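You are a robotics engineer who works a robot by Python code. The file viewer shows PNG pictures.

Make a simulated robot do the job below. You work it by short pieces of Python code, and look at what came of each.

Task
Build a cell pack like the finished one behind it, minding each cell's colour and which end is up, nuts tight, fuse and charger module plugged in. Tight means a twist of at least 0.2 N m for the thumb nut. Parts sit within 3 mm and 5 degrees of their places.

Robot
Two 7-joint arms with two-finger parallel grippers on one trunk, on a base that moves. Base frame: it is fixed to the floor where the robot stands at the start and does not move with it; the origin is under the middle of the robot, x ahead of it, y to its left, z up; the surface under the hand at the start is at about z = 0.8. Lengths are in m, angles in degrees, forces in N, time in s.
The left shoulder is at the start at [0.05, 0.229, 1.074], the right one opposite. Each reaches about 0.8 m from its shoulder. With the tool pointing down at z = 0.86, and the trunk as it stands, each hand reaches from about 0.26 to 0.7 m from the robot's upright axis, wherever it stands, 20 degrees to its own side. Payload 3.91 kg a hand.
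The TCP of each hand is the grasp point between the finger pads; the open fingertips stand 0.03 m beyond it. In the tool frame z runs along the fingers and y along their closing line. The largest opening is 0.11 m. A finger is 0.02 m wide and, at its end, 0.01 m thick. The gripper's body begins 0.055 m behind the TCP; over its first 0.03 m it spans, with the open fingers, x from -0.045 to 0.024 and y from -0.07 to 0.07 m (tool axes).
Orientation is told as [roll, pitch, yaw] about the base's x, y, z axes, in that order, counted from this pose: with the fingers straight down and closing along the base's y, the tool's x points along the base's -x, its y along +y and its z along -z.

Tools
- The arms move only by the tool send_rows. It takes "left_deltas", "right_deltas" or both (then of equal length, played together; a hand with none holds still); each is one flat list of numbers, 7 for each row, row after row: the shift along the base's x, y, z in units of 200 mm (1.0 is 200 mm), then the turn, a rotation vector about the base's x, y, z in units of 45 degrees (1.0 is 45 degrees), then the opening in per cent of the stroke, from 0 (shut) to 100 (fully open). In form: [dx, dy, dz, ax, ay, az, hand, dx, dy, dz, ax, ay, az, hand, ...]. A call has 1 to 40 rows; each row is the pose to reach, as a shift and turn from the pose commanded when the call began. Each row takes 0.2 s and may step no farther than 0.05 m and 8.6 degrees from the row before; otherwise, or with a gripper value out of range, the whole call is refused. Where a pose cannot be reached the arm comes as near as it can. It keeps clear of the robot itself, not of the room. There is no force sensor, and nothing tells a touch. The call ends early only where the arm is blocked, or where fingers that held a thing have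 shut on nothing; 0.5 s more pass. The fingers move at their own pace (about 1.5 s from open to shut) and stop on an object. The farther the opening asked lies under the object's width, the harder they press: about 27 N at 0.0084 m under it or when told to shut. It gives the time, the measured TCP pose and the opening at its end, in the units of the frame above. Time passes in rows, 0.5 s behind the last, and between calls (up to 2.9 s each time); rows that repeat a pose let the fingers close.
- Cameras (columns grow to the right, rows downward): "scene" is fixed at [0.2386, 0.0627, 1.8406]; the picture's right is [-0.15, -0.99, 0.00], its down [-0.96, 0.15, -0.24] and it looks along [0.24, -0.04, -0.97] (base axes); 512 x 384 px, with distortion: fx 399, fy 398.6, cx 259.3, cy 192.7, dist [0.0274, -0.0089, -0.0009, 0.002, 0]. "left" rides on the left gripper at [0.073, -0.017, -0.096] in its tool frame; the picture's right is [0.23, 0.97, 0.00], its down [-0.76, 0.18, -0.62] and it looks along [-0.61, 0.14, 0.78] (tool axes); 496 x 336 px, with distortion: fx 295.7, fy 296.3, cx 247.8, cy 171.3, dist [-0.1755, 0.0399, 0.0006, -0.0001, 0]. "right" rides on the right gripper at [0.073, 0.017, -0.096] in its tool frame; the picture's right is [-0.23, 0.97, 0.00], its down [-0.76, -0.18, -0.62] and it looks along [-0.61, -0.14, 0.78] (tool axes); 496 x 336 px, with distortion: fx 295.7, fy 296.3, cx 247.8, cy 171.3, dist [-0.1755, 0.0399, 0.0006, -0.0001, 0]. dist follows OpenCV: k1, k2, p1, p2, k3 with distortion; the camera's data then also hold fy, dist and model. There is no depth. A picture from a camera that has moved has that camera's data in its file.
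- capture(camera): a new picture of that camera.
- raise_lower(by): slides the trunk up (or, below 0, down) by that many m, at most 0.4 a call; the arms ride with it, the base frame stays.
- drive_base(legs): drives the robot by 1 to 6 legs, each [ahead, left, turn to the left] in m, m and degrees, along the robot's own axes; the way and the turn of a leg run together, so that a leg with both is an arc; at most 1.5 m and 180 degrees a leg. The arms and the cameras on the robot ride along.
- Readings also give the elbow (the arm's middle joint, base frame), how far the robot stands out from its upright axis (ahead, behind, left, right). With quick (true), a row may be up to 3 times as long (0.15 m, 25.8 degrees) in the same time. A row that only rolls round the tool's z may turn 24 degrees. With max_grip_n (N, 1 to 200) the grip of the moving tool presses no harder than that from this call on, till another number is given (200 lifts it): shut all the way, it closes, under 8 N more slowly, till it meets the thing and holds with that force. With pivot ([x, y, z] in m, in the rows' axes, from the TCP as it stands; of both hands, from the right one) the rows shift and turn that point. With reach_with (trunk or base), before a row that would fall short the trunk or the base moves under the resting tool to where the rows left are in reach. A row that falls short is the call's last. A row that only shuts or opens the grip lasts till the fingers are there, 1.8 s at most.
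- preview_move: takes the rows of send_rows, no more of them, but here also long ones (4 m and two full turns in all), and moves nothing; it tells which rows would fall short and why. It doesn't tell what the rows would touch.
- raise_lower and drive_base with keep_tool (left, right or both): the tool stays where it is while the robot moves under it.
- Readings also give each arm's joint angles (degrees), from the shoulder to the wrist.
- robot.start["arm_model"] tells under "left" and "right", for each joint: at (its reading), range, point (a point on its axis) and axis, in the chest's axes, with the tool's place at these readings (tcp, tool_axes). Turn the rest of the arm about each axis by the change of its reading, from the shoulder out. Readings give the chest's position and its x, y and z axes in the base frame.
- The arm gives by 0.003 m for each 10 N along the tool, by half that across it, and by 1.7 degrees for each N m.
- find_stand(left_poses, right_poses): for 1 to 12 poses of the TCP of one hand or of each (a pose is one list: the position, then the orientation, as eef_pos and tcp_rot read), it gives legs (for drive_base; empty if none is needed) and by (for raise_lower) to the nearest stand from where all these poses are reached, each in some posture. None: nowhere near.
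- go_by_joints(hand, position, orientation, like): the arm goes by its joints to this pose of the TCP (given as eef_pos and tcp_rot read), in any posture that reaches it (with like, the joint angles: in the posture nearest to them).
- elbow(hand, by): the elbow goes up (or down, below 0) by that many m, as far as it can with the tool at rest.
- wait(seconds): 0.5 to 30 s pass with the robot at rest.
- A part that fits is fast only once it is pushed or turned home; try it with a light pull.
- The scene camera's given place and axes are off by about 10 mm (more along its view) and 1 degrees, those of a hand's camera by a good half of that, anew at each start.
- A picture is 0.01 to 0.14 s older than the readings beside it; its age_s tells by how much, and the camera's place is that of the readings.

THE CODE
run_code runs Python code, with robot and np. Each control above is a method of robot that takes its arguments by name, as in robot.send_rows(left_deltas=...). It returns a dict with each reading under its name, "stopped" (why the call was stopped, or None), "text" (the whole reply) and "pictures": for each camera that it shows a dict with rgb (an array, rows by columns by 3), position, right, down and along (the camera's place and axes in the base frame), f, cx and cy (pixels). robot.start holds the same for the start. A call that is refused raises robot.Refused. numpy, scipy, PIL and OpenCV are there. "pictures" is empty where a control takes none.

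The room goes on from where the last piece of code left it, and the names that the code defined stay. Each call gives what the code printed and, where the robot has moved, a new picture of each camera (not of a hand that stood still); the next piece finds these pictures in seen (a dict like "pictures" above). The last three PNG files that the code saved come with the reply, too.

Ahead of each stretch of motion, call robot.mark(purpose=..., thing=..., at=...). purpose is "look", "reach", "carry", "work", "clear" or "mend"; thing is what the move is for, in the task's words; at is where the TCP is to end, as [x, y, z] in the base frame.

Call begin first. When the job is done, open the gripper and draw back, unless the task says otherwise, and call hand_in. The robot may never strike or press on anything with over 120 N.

Request:
begin()

```text
The code runs in /workdir/runs/start0.
t: 0.0
left_eef_pos: [0.357, 0.3094, 1.1281]
left_tcp_rot: [-0.1, 0.1, 0.0]
left_opening: 0.1102
left_joint angles: [-10.6, 128.4, 35.1, 105.9, -47.8, 96.5, -145.8]
left_elbow: [0.104, 0.4671, 1.2676]
right_eef_pos: [0.4118, -0.062, 1.0842]
right_tcp_rot: [0.0, 0.0, 0.1]
right_opening: 0.1102
right_joint angles: [121.9, 23.9, -94.0, 93.9, -60.3, 97.0, -109.1]
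right_elbow: [0.2987, -0.3351, 1.2285]
trunk travel left (down, up): [-0.294, 0.209]
robot x, y, heading: [-0.0018, 0.0019, 0.1]
stands out: [0.457, 0.295, 0.54, 0.395]
chest position: [0.0005, -0.0004, 1.0737]
chest axes: [[1.0, 0.0, 0.0], [0.0, 1.0, 0.0], [0.0, 0.0, 1.0]]
at 0 s; pictures: scene, right, left
```

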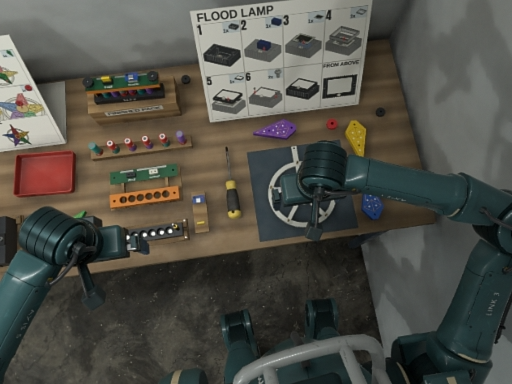

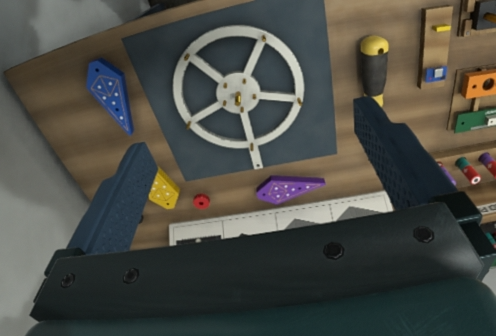

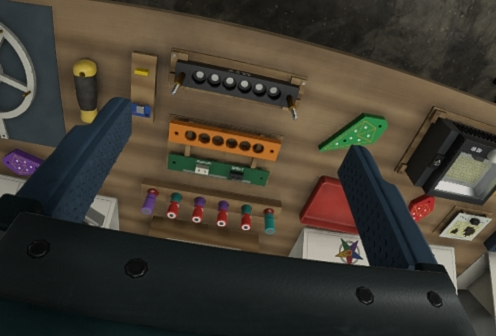

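```python
from PIL import Image
import cv2
print(robot.start.keys())
print({k:v for k,v in robot.start.items() if k not in ('pictures',)})
P=robot.start['pictures']
for k,v in P.items():
    print(k,{a:b for a,b in v.items() if a!='rgb'})
def up(img,box,s,name):
    x0,y0,x1,y1=box
    im=Image.fromarray(img[y0:y1,x0:x1]).resize(((x1-x0)*s,(y1-y0)*s),Image.BICUBIC); im.save(name)
up(P['scene']['rgb'],(60,55,250,260),5,'a.png')
up(P['left']['rgb'],(110,35,330,255),5,'b.png')
```

```text
dict_keys(['stopped', 'text', 't', 'left_eef_pos', 'left_tcp_rot', 'left_opening', 'left_joint angles', 'left_elbow', 'right_eef_pos', 'right_tcp_rot', 'right_opening', 'right_joint angles', 'right_elbow', 'trunk travel left (down, up)', 'robot x, y, heading', 'stands out', 'chest position', 'chest axes', 'pictures', 'arm_model'])
{'stopped': None, 'text': 't: 0.0\nleft_eef_pos: [0.357, 0.3094, 1.1281]\nleft_tcp_rot: [-0.1, 0.1, 0.0]\nleft_opening: 0.1102\nleft_joint angles: [-10.6, 128.4, 35.1, 105.9, -47.8, 96.5, -145.8]\nleft_elbow: [0.104, 0.4671, 1.2676]\nright_eef_pos: [0.4118, -0.062, 1.0842]\nright_tcp_rot: [0.0, 0.0, 0.1]\nright_opening: 0.1102\nright_joint angles: [121.9, 23.9, -94.0, 93.9, -60.3, 97.0, -109.1]\nright_elbow: [0.2987, -0.3351, 1.2285]\ntrunk travel left (down, up): [-0.294, 0.209]\nrobot x, y, heading: [-0.0018, 0.0019, 0.1]\nstands out: [0.457, 0.295, 0.54, 0.395]\nchest position: [0.0005, -0.0004, 1.0737]\nchest axes: [[1.0, 0.0, 0.0], [0.0, 1.0, 0.0], [0.0, 0.0, 1.0]]', 't': 0.0, 'left_eef_pos': [0.357, 0.3094, 1.1281], 'left_tcp_rot': [-0.1, 0.1, 0.0], 'left_opening': 0.1102, 'left_joint angles': [-10.6, 128.4, 35.1, 105.9, -47.8, 96.5, -145.8], 'left_elbow': [0.104, 0.4671, 1.2676], 'right_eef_pos': [0.4118, -0.062, 1.0842], 'right_tcp_rot': [0.0, 0.0, 0.1],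 'right_opening': 0.1102, 'right_joint angles': [121.9, 23.9, -94.0, 93.9, -60.3, 97.0, -109.1], 'right_elbow': [0.2987, -0.3351, 1.2285], 'trunk travel left (down, up)': [-0.294, 0.209], 'robot x, y, heading': [-0.0018, 0.0019, 0.1], 'stands out': [0.457, 0.295, 0.54, 0.395], 'chest position': [0.0005, -0.0004, 1.0737], 'chest axes': [[1.0, 0.0, 0.0], [0.0, 1.0, 0.0], [0.0, 0.0, 1.0]], 'arm_model': {'left': {'at': [-10.64, 128.36, 35.11, 105.92, -47.85, 96.53, -145.8], 'range': [[-66.0, 170.0], [-23.0, 147.0], [-147.0, 147.0], [2.0, 144.0], [-164.0, 164.0], [-115.0, 115.0], [-172.0, 172.0]], 'point': [[0.05, 0.1646, 0.0], [0.05, 0.229, 0.0], [0.0607, 0.3019, 0.0567], [0.1033, 0.4649, 0.1949], [0.1892, 0.4245, 0.2192], [0.3569, 0.3106, 0.2424], [0.3569, 0.3106, 0.1874]], 'axis': [[0.0, -1.0, 0.0], [0.9828, 0.0, -0.1847], [-0.1146, -0.7841, -0.61], [0.4468, 0.5077, -0.7366], [-0.8218, 0.5583, -0.1137], [0.562, 0.8272, -0.0001], [0.0001, 0.0, 1.0]], 'slides': [False, False, False, False, False, False, False], 'tcp': [0.3569, 0.3106, 0.0524], 'tool_axes': [[-1.0, -0.0001, 0.0001], [-0.0001, 1.0, 0.0], [-0.0001, 0.0, -1.0]]}, 'right': {'at': [121.93, 23.88, -93.97, 93.87, -60.26, 96.98, -109.15], 'range': [[-66.0, 170.0], [-23.0, 147.0], [-147.0, 147.0], [2.0, 144.0], [-164.0, 164.0], [-115.0, 115.0], [-172.0, 172.0]], 'point': [[0.05, -0.1646, 0.0], [0.05, -0.229, 0.0], [0.1222, -0.2666, 0.045], [0.2982, -0.3362, 0.153], [0.3455, -0.2531, 0.1746], [0.412, -0.0619, 0.1994], [0.412, -0.0619, 0.1444]], 'axis': [[0.0, -1.0, 0.0], [0.5289, 0.0, -0.8487], [0.7761, -0.4048, 0.4836], [-0.5038, 0.0634, 0.8615], [0.3262, 0.9374, 0.1218], [-0.9444, 0.3287, -0.0006], [0.0007, 0.0001, -1.0]], 'slides': [False, False, False, False, False, False, False], 'tcp': [0.4121, -0.0618, 0.0094],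 'tool_axes': [[-1.0, 0.0007, -0.0007], [0.0007, 1.0, 0.0001], [0.0007, 0.0001, -1.0]]}}}
scene {'position': array([0.2386, 0.0627, 1.8406]), 'right': array([-0.1519, -0.9884,  0.    ]), 'down': array([-0.9588,  0.1473, -0.2429]), 'along': array([ 0.2401, -0.0369, -0.97  ]), 'f': 399.0, 'cx': 259.3, 'cy': 192.7, 'fy': 398.6, 'dist': array([ 0.0274, -0.0089, -0.0009,  0.002 ,  0.    ]), 'model': 'radial', 'age_s': 0.097}
right {'position': array([ 0.3378, -0.0449,  1.1794]), 'right': array([ 2.288e-01,  9.735e-01, -8.000e-04]), 'down': array([ 0.7621, -0.1785,  0.6224]), 'along': array([ 0.6058, -0.143 , -0.7827]), 'f': 295.7, 'cx': 247.8, 'cy': 171.3, 'fy': 296.3, 'dist': array([-1.755e-01,  3.990e-02,  6.000e-04, -1.000e-04,  0.000e+00]), 'model': 'radial', 'age_s': 0.031}
left {'position': array([0.285 , 0.2943, 1.2239]), 'right': array([-0.229 ,  0.9734,  0.0019]), 'down': array([0.7612, 0.1778, 0.6236]), 'along': array([ 0.6067,  0.1443, -0.7817]), 'f': 295.7, 'cx': 247.8, 'cy': 171.3, 'fy': 296.3, 'dist': array([-1.755e-01,  3.990e-02,  6.000e-04, -1.000e-04,  0.000e+00]), 'model': 'radial', 'age_s': 0.035}
at 0 s; pictures: a.png, b.png
```

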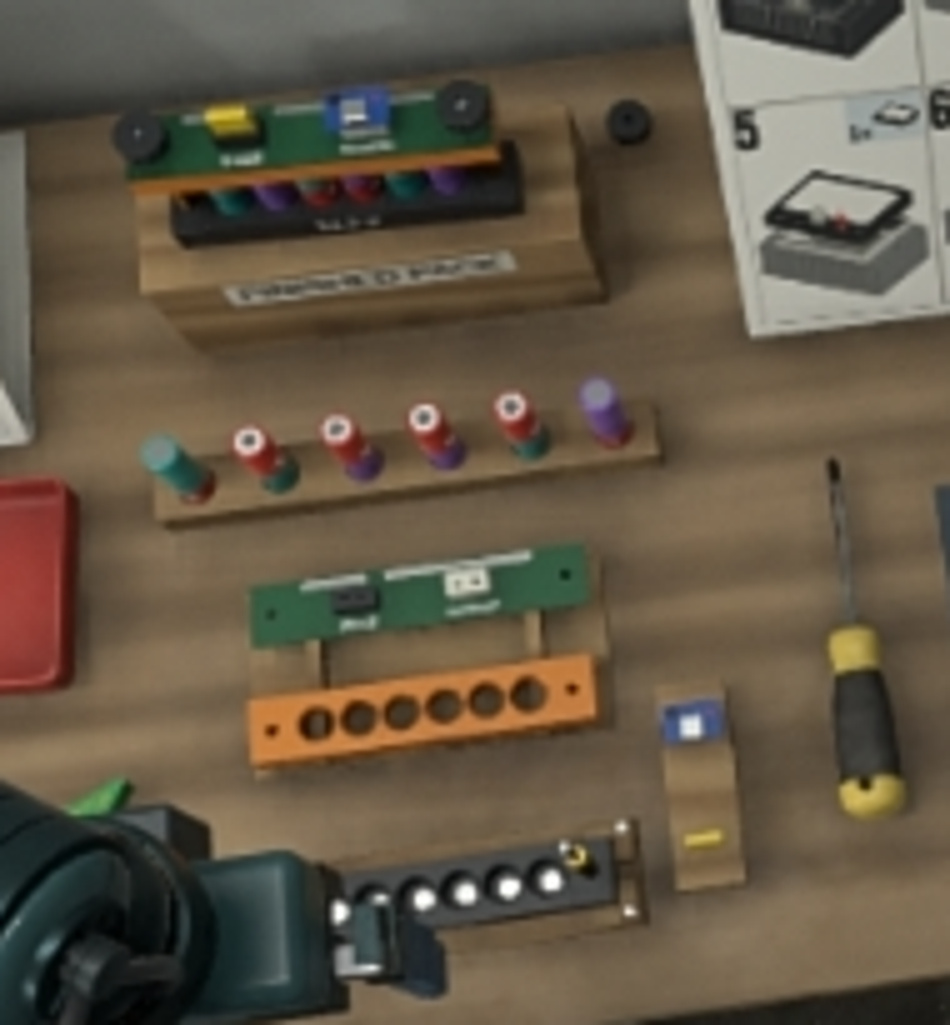

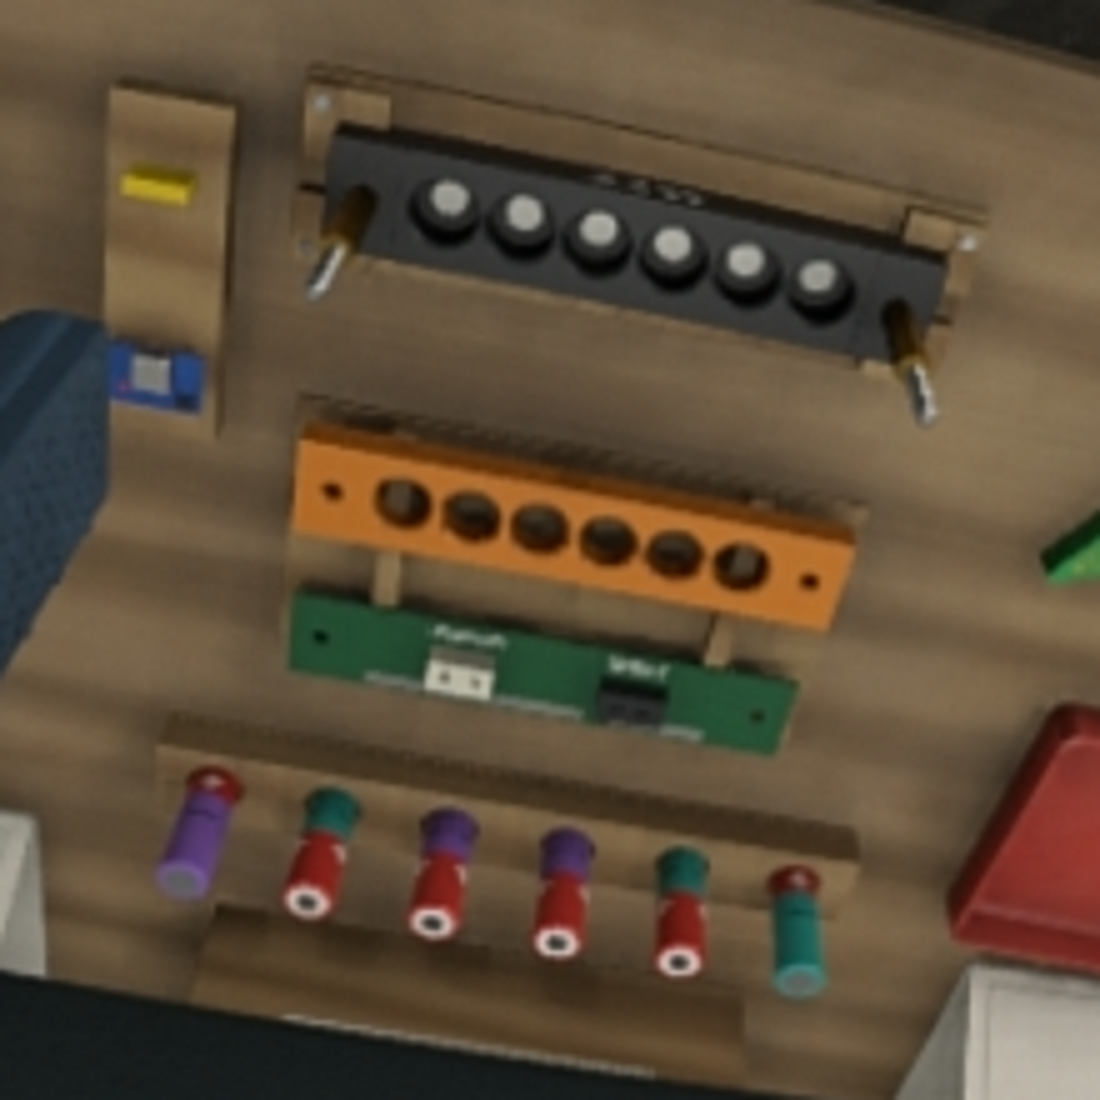

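```python
def cap(cam,n=1):
    ims=[];
    for i in range(n):
        r=robot.capture(camera=cam); p=r['pictures'][cam]; ims.append(p['rgb'].astype(np.float32))
    p=dict(p); p['rgb']=np.clip(np.mean(ims,0)+0.5,0,255).astype(np.uint8); p['f32']=np.mean(ims,0); p['r']={k:v for k,v in r.items() if k!='pictures'}
    return p
import time
t0=time.time()
S0=cap('scene',8); print(time.time()-t0, S0['r']['t'])
L0=cap('left',4); R0=cap('right',4)
print(R0['r']['text'])
def up(img,box,s,name):
    x0,y0,x1,y1=box
    im=Image.fromarray(img[y0:y1,x0:x1]).resize((int((x1-x0)*s),int((y1-y0)*s)),Image.LANCZOS); im.save(name)
up(S0['rgb'],(0,0,512,384),2.5,'a.png')
up(S0['rgb'],(75,62,200,130),9,'b.png')
up(R0['rgb'],(0,0,496,336),2.5,'c.png')
```

```text
Traceback (most recent call last):
  File "code2", line 10, in <module>
    S0=cap('scene',8); print(time.time()-t0, S0['r']['t'])
                                             ~~~~~~~^^^^^
KeyError: 't'
at 0 s; pictures: none, as the robot has not moved
```

```python
print(S0['r'])
L0=cap('left',4); R0=cap('right',4)
def up(img,box,s,name):
    x0,y0,x1,y1=box
    im=Image.fromarray(img[y0:y1,x0:x1]).resize((int((x1-x0)*s),int((y1-y0)*s)),Image.LANCZOS); im.save(name)
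up(S0['rgb'],(0,0,512,384),2.5,'a.png')
up(S0['rgb'],(75,62,200,130),9,'b.png')
up(R0['rgb'],(0,0,496,336),2.5,'c.png')
```

```text
{'stopped': None, 'text': 'taken', 'taken': ''}
at 0 s; pictures: a.png, b.png, c.png
```

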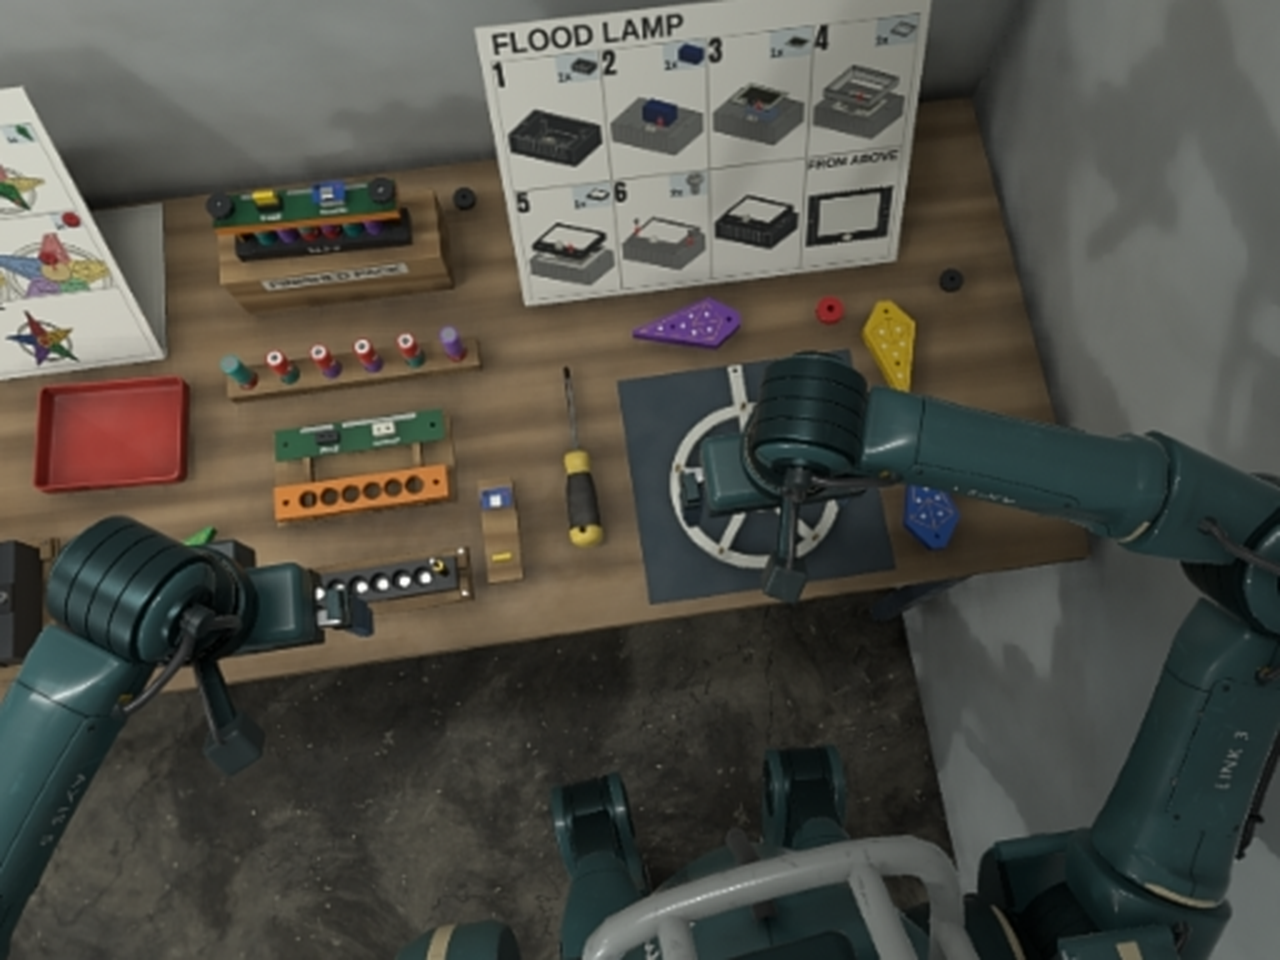

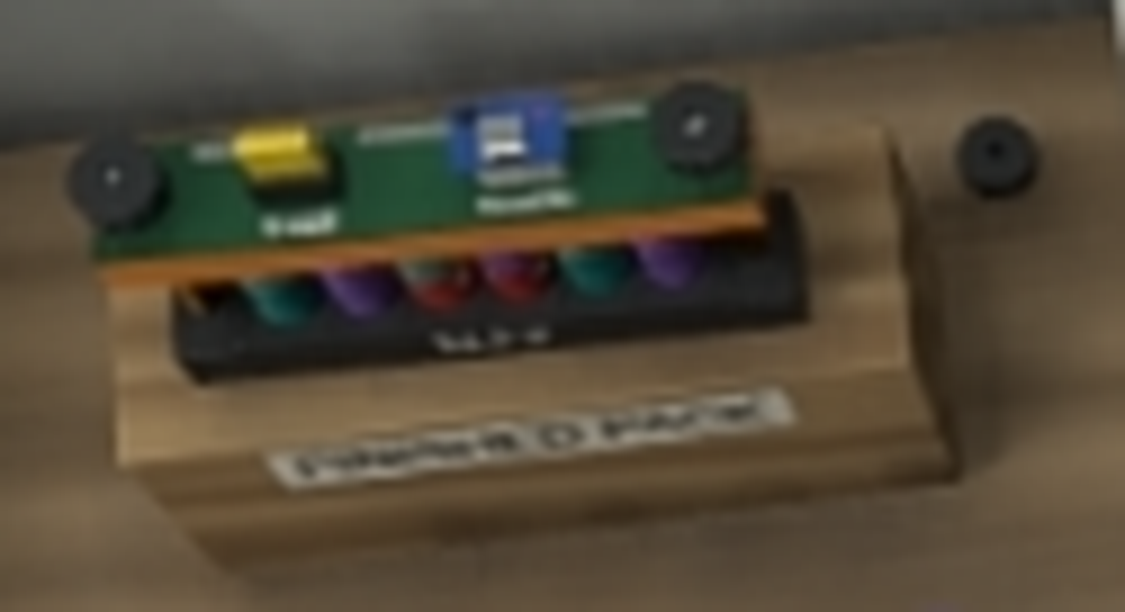

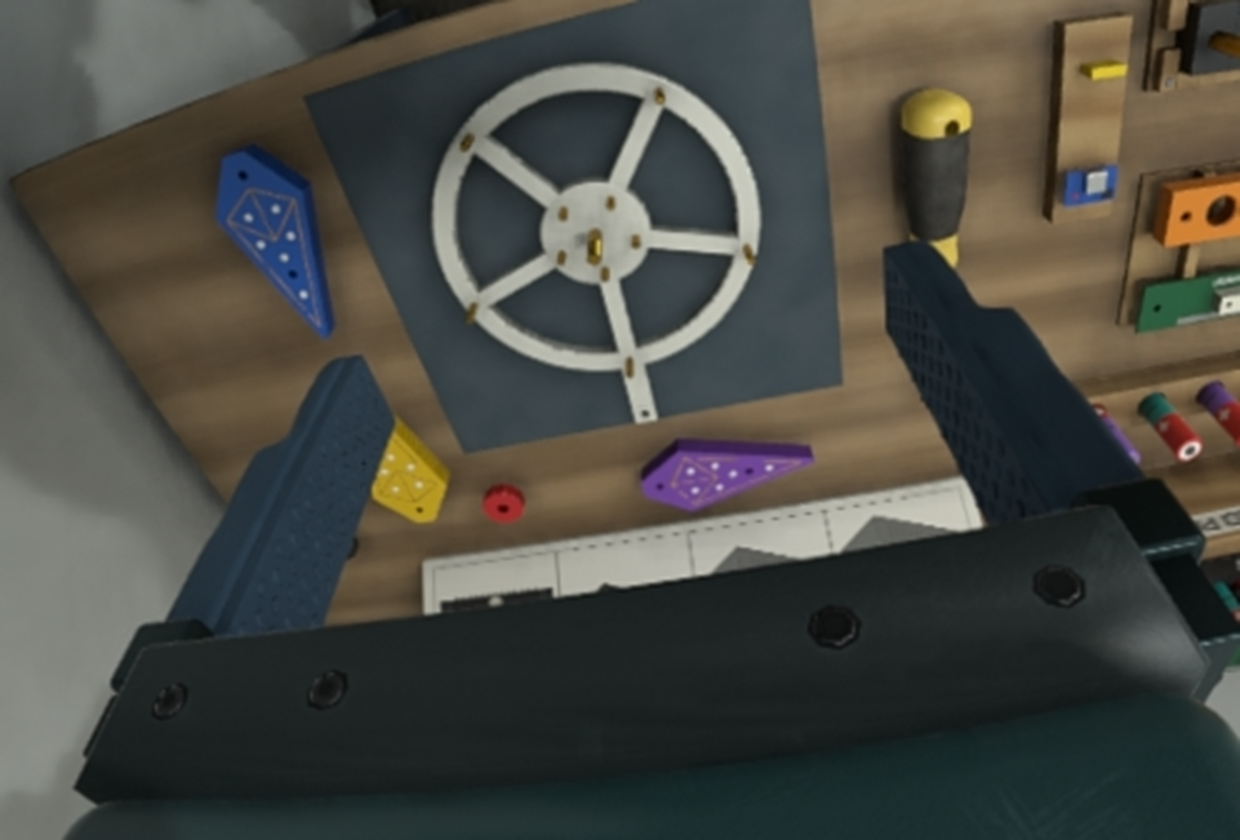

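```python
from scipy.spatial.transform import Rotation as Rot
from scipy.optimize import least_squares
np.set_printoptions(precision=4,suppress=True,linewidth=160)
def KD(p): return np.array([[p['f'],0,p['cx']],[0,p['fy'],p['cy']],[0,0,1.]]),np.array(p['dist'],float)
def Rc(p):
    R=np.array([p['right'],p['down'],p['along']],float).T
    u,_,vt=np.linalg.svd(R); return u@vt
def ray(p,uv):
    K,D=KD(p); n=cv2.undistortPointsIter(np.array([[uv]],float),K,D,None,None,(3,50,1e-9))[0,0]
    d=Rc(p)@np.array([n[0],n[1],1]); return np.array(p['position'],float),d/np.linalg.norm(d)
def onz(p,uv,z):
    o,d=ray(p,uv); return o+d*(z-o[2])/d[2]
def proj(p,X):
    X=np.atleast_2d(np.array(X,float)); K,D=KD(p); c=(X-p['position'])@Rc(p)
    x=c[:,0]/c[:,2]; y=c[:,1]/c[:,2]; r2=x*x+y*y
    k=1+D[0]*r2+D[1]*r2*r2
    xd=x*k+2*D[2]*x*y+D[3]*(r2+2*x*x); yd=y*k+D[2]*(r2+2*y*y)+2*D[3]*x*y
    return np.stack([K[0,0]*xd+K[0,2],K[1,1]*yd+K[1,2]],1)
def tri(obs):
    A=np.zeros((3,3));b=np.zeros(3)
    for p,uv in obs:
        o,d=ray(p,uv); M=np.eye(3)-np.outer(d,d); A+=M; b+=M@o
    X=np.linalg.solve(A,b)
    return X,[np.round(proj(p,X)[0]-uv,1) for p,uv in obs]
def sa(u,v): return (60+(u+.5)/5-.5,55+(v+.5)/5-.5)
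def lb(u,v): return (110+(u+.5)/5-.5,35+(v+.5)/5-.5)
pairs={'cell1':((161,452),(799,979)),'cell2':((248,441),(679,962)),'cell3':((337,429),(557,942)),'cell4':((424,417),(433,921)),'cell5':((511,405),(308,901)),'cell6':((597,393),(182,880)),
'pcbL':((270,613),(757,716)),'pcbR':((565,574),(320,636)),'orL':((272,730),(809,580)),'orR':((572,689),(332,490)),
'slot6':((551,880),(451,198)),'slot5':((508,886),(524,212)),'slot4':((464,892),(599,228)),'slot3':((422,899),(673,244)),'studR':((565,848),(315,292)),'fuse':((702,836),(157,190)),'mod':((691,724),(152,375)),'screw1':((630,911),(322,101)),'screw2':((622,827),(306,245))}
for k,(a,b) in pairs.items(): print(k,*tri([(S0,sa(*a)),(L0,lb(*b))]))
for n,uv in dict(nut1=(185.5,79),nut2=(380,112),edge1=(200,256),edge2=(430,222),farR=(389,39),far=(150,69),signL=(210,121),signR=(358,104)).items(): print(n,onz(S0,uv,0.8))
```

```text
cell1 [0.6584 0.4223 0.8946] [array([ 0.7, -0. ]), array([0.9, 0.4])]
cell2 [0.6572 0.3792 0.896 ] [array([0.4, 0. ]), array([0.5, 0.3])]
cell3 [0.6581 0.3365 0.8941] [array([-0.1, -0. ]), array([-0.2, -0.1])]
cell4 [0.6594 0.294  0.8921] [array([-0.5, -0.1]), array([-0.6, -0.4])]
cell5 [0.6607 0.2511 0.8905] [array([-0.9, -0.3]), array([-1.1, -0.9])]
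cell6 [0.662 0.208 0.889] [array([-1.1, -0.6]), array([-1.4, -1.3])]
pcbL [0.579  0.3872 0.8563] [array([0.5, 0.1]), array([0.6, 0.4])]
pcbR [0.5824 0.2411 0.8479] [array([-1.1, -0.6]), array([-1.3, -1.5])]
orL [0.512  0.3842 0.8745] [array([0.5, 0.1]), array([0.6, 0.4])]
orR [0.5173 0.2418 0.8616] [array([-1.3, -0.9]), array([-1.7, -2.3])]
slot6 [0.424  0.2628 0.8578] [array([-1.5, -1.5]), array([-1.8, -3.8])]
slot5 [0.4221 0.2822 0.8644] [array([-1.3, -1.2]), array([-1.6, -3.1])]
slot4 [0.4203 0.3017 0.8715] [array([-1.1, -0.9]), array([-1.4, -2.5])]
slot3 [0.4181 0.3202 0.8785] [array([-1. , -0.7]), array([-1.3, -2. ])]
studR [0.4256 0.2417 0.9238] [array([-1.6, -1.5]), array([-2.2, -4.3])]
fuse [0.4365 0.1865 0.8557] [array([-1.6, -2.1]), array([-1.8, -4.8])]
mod [0.4941 0.1859 0.8529] [array([-1.6, -1.5]), array([-2. , -3.6])]
screw1 [0.4053 0.2266 0.853 ] [array([-1.6, -2.2]), array([-1.7, -5.3])]
screw2 [0.4467 0.2261 0.8522] [array([-1.5, -1.6]), array([-1.8, -3.9])]
nut1 [0.8632 0.1825 0.8   ]
nut2 [ 0.6763 -0.3483  0.8   ]
edge1 [0.3525 0.2004 0.8   ]
edge2 [ 0.3496 -0.4071  0.8   ]
farR [ 0.9002 -0.4253  0.8   ]
far [0.9105 0.2809 0.8   ]
signL [0.7228 0.1287 0.8   ]
signR [ 0.71   -0.2925  0.8   ]
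at 0 s; pictures: none, as the robot has not moved
```

```python
print(L0['position'],R0['position'],L0['along'],P['left']['along'])
def fs(**k):
    try:
        r=robot.find_stand(**k); print({a:b for a,b in r.items() if a not in('pictures','text')})
    except robot.Refused as e: print('ref',e)
work=[[0.66,0.425,0.89,0,0,90],[0.66,0.205,0.89,0,0,90],[0.66,0.425,0.98,0,0,90],[0.66,0.205,0.98,0,0,90],[0.42,0.39,0.89,0,0,90],[0.42,0.24,0.89,0,0,90],[0.435,0.185,0.87,0,0,90]]
fs(left_poses=work)
fs(left_poses=work,right_poses=[[0.66,-0.335,0.86,0,0,0],[0.42,0.24,0.93,0,0,0]])
fs(left_poses=[[0.84,0.18,0.86,0,0,0]])
fs(right_poses=[[0.84,0.18,0.86,0,0,0]])
fs(left_poses=work,right_poses=[[0.84,0.18,0.86,0,0,0],[0.66,-0.335,0.86,0,0,0],[0.42,0.24,0.93,0,0,0]])
fs(left_poses=work+[[0.84,0.18,0.86,0,0,0]],right_poses=[[0.66,-0.335,0.86,0,0,0],[0.42,0.24,0.93,0,0,0]])
up(L0['rgb'],(0,0,496,336),2.5,'a.png')
up(L0['rgb'],(160,40,320,135),7,'b.png')
up(R0['rgb'],(400,0,496,200),5,'c.png')
```

```text
[0.285  0.2943 1.2239] [ 0.3378 -0.0449  1.1794] [ 0.6067  0.1443 -0.7817] [ 0.6067  0.1443 -0.7817]
{'stopped': None, 'legs': [[0.15, 0.075, 0.0]], 'by': 0.0}
{'stopped': None, 'legs': [[0.15, 0.075, 0.0]], 'by': 0.0}
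{'stopped': None, 'legs': [[0.15, 0.0, 0.0], [0.0, 0.0, -60.0]], 'by': 0.0}
{'stopped': None, 'legs': [[0.15, 0.15, 0.0], [0.0, 0.0, 60.0]], 'by': 0.0}
{'stopped': None, 'legs': None, 'by': None}
{'stopped': None, 'legs': None, 'by': None}
at 0 s; pictures: scene, a.png, b.png, c.png
```

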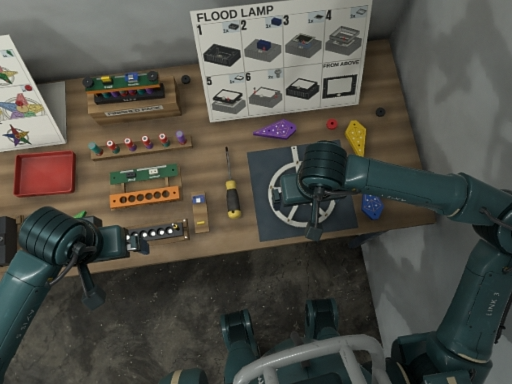

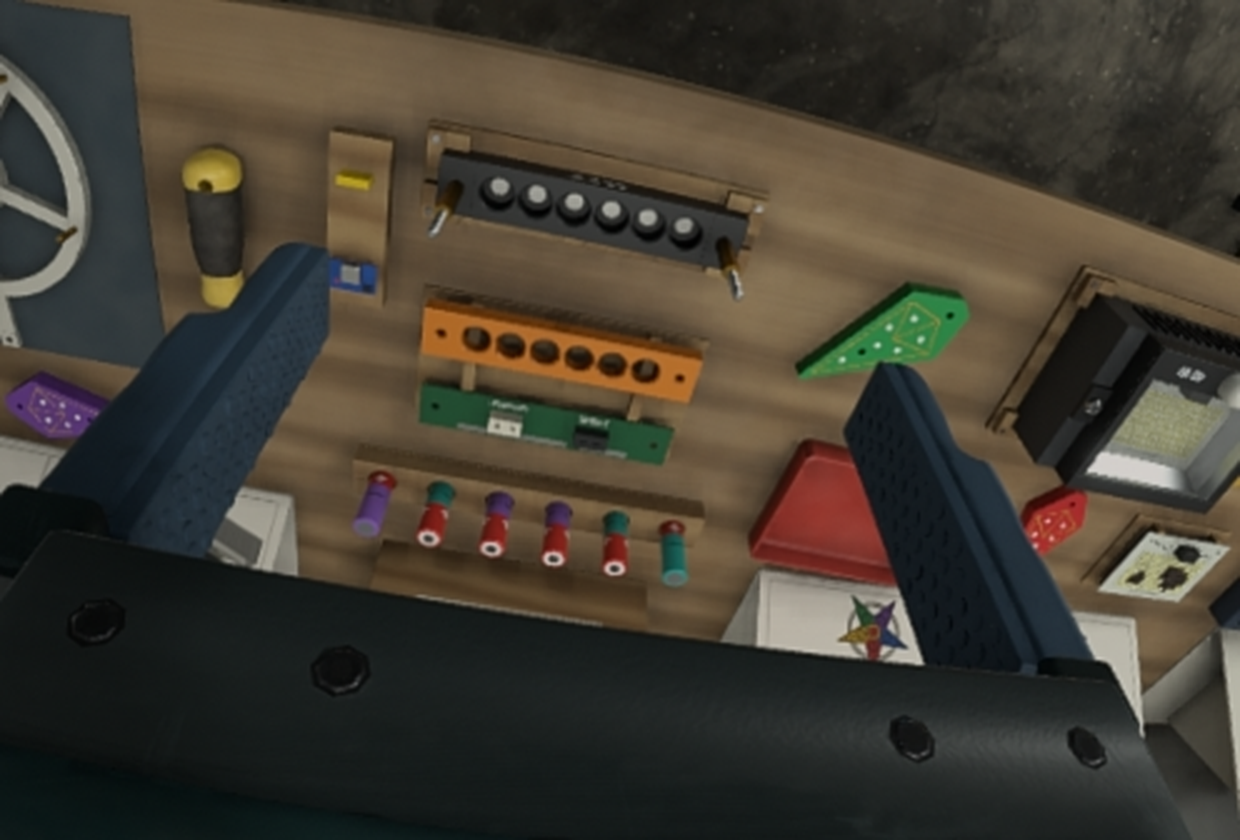

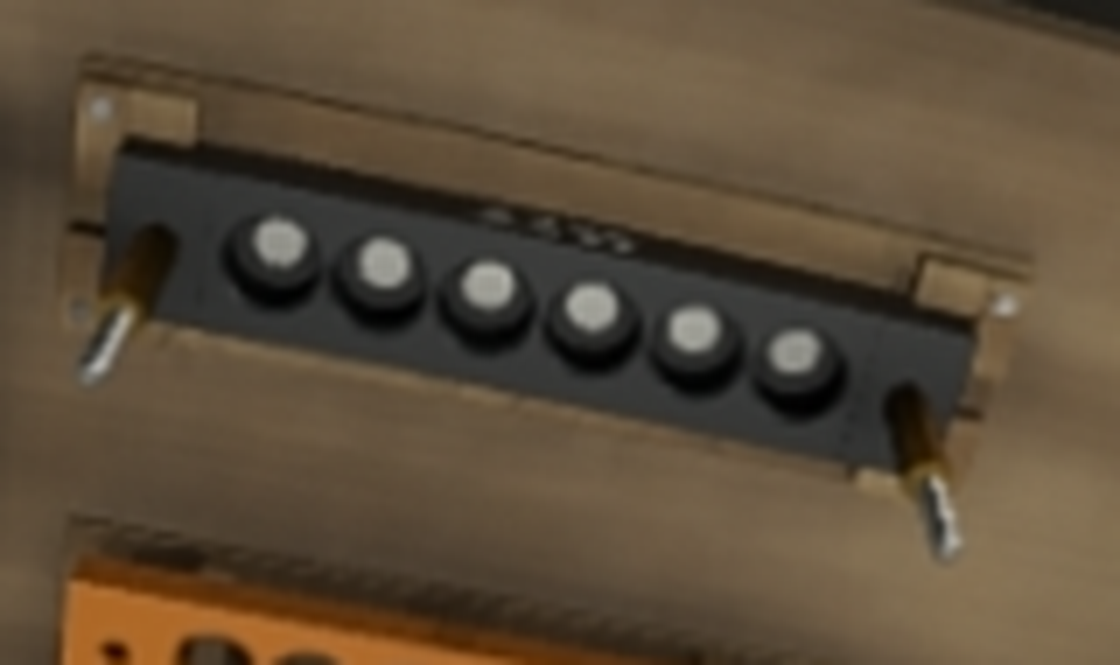

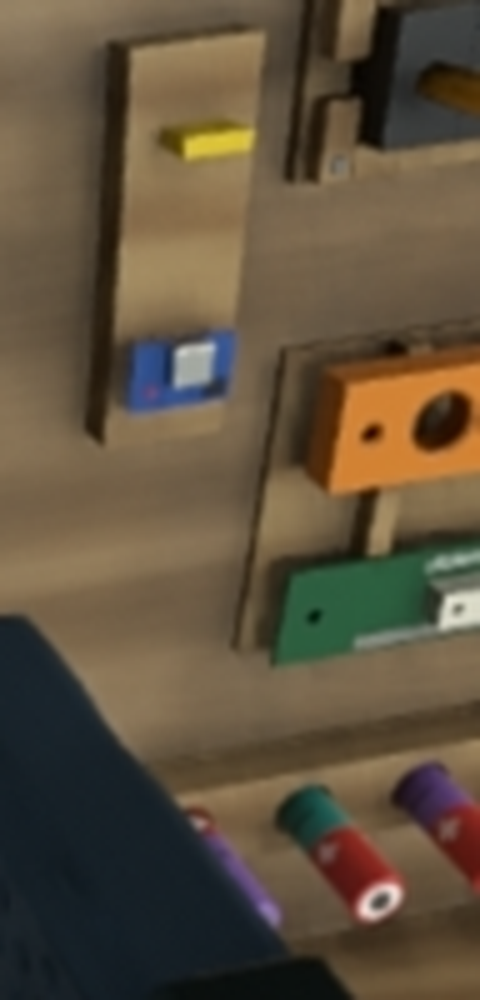

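```python
LOG=[]
def show(r):
    print('t',r.get('t'),'stopped',r['stopped'])
    for h in('left','right'):
        print(h,r[h+'_eef_pos'],r[h+'_tcp_rot'],r[h+'_opening'],r[h+'_joint angles'],'elb',r[h+'_elbow'])
    print('base',r['robot x, y, heading'],'chest',r['chest position'],'out',r['stands out'])
robot.mark(purpose='reach',thing='cells in the rack',at=[0.467,0.42,1.128])
r=robot.drive_base(legs=[[0.11,0.11,0]]); LOG.append(r); print(r['text']); print(r['pictures'].keys())
S1=cap('scene',6); L1=cap('left',4); R1=cap('right',4)
for p in(S1,L1,R1): print(p['position'],p['right'],p['along'])
up(S1['rgb'],(0,0,512,384),2.5,'a.png')
up(L1['rgb'],(0,0,496,336),2.5,'b.png')
up(R1['rgb'],(0,0,496,336),2.5,'c.png')
```

```text
t: 1.9
left_eef_pos: [0.471, 0.421, 1.1256]
left_tcp_rot: [-0.1, 0.1, 0.1]
left_opening: 0.1102
left_joint angles: [-10.6, 128.4, 35.1, 105.9, -47.9, 96.5, -145.8]
left_elbow: [0.2166, 0.5739, 1.2684]
right_eef_pos: [0.5252, 0.0481, 1.0831]
right_tcp_rot: [0.0, 0.0, 0.2]
right_opening: 0.1102
right_joint angles: [121.9, 23.9, -94.0, 93.9, -60.3, 97.0, -109.1]
right_elbow: [0.413, -0.2235, 1.2253]
trunk travel left (down, up): [-0.294, 0.209]
robot x, y, heading: [0.1077, 0.1115, -0.0]
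stands out: [0.457, 0.295, 0.54, 0.395]
chest position: [0.1147, 0.109, 1.0742]
chest axes: [[1.0, 0.0016, -0.0002], [-0.0016, 1.0, -0.0002], [0.0002, 0.0002, 1.0]]
dict_keys([])
[0.2386 0.0627 1.8406] [-0.1519 -0.9884  0.    ] [ 0.2401 -0.0369 -0.97  ]
[0.3995 0.4055 1.2229] [-0.2302  0.9731  0.    ] [ 0.6056  0.1434 -0.7828]
[0.4517 0.0653 1.1804] [ 0.2264  0.9741 -0.0007] [ 0.6072 -0.1417 -0.7819]
at 2 s; pictures: scene, right, left, a.png, b.png, c.png
```

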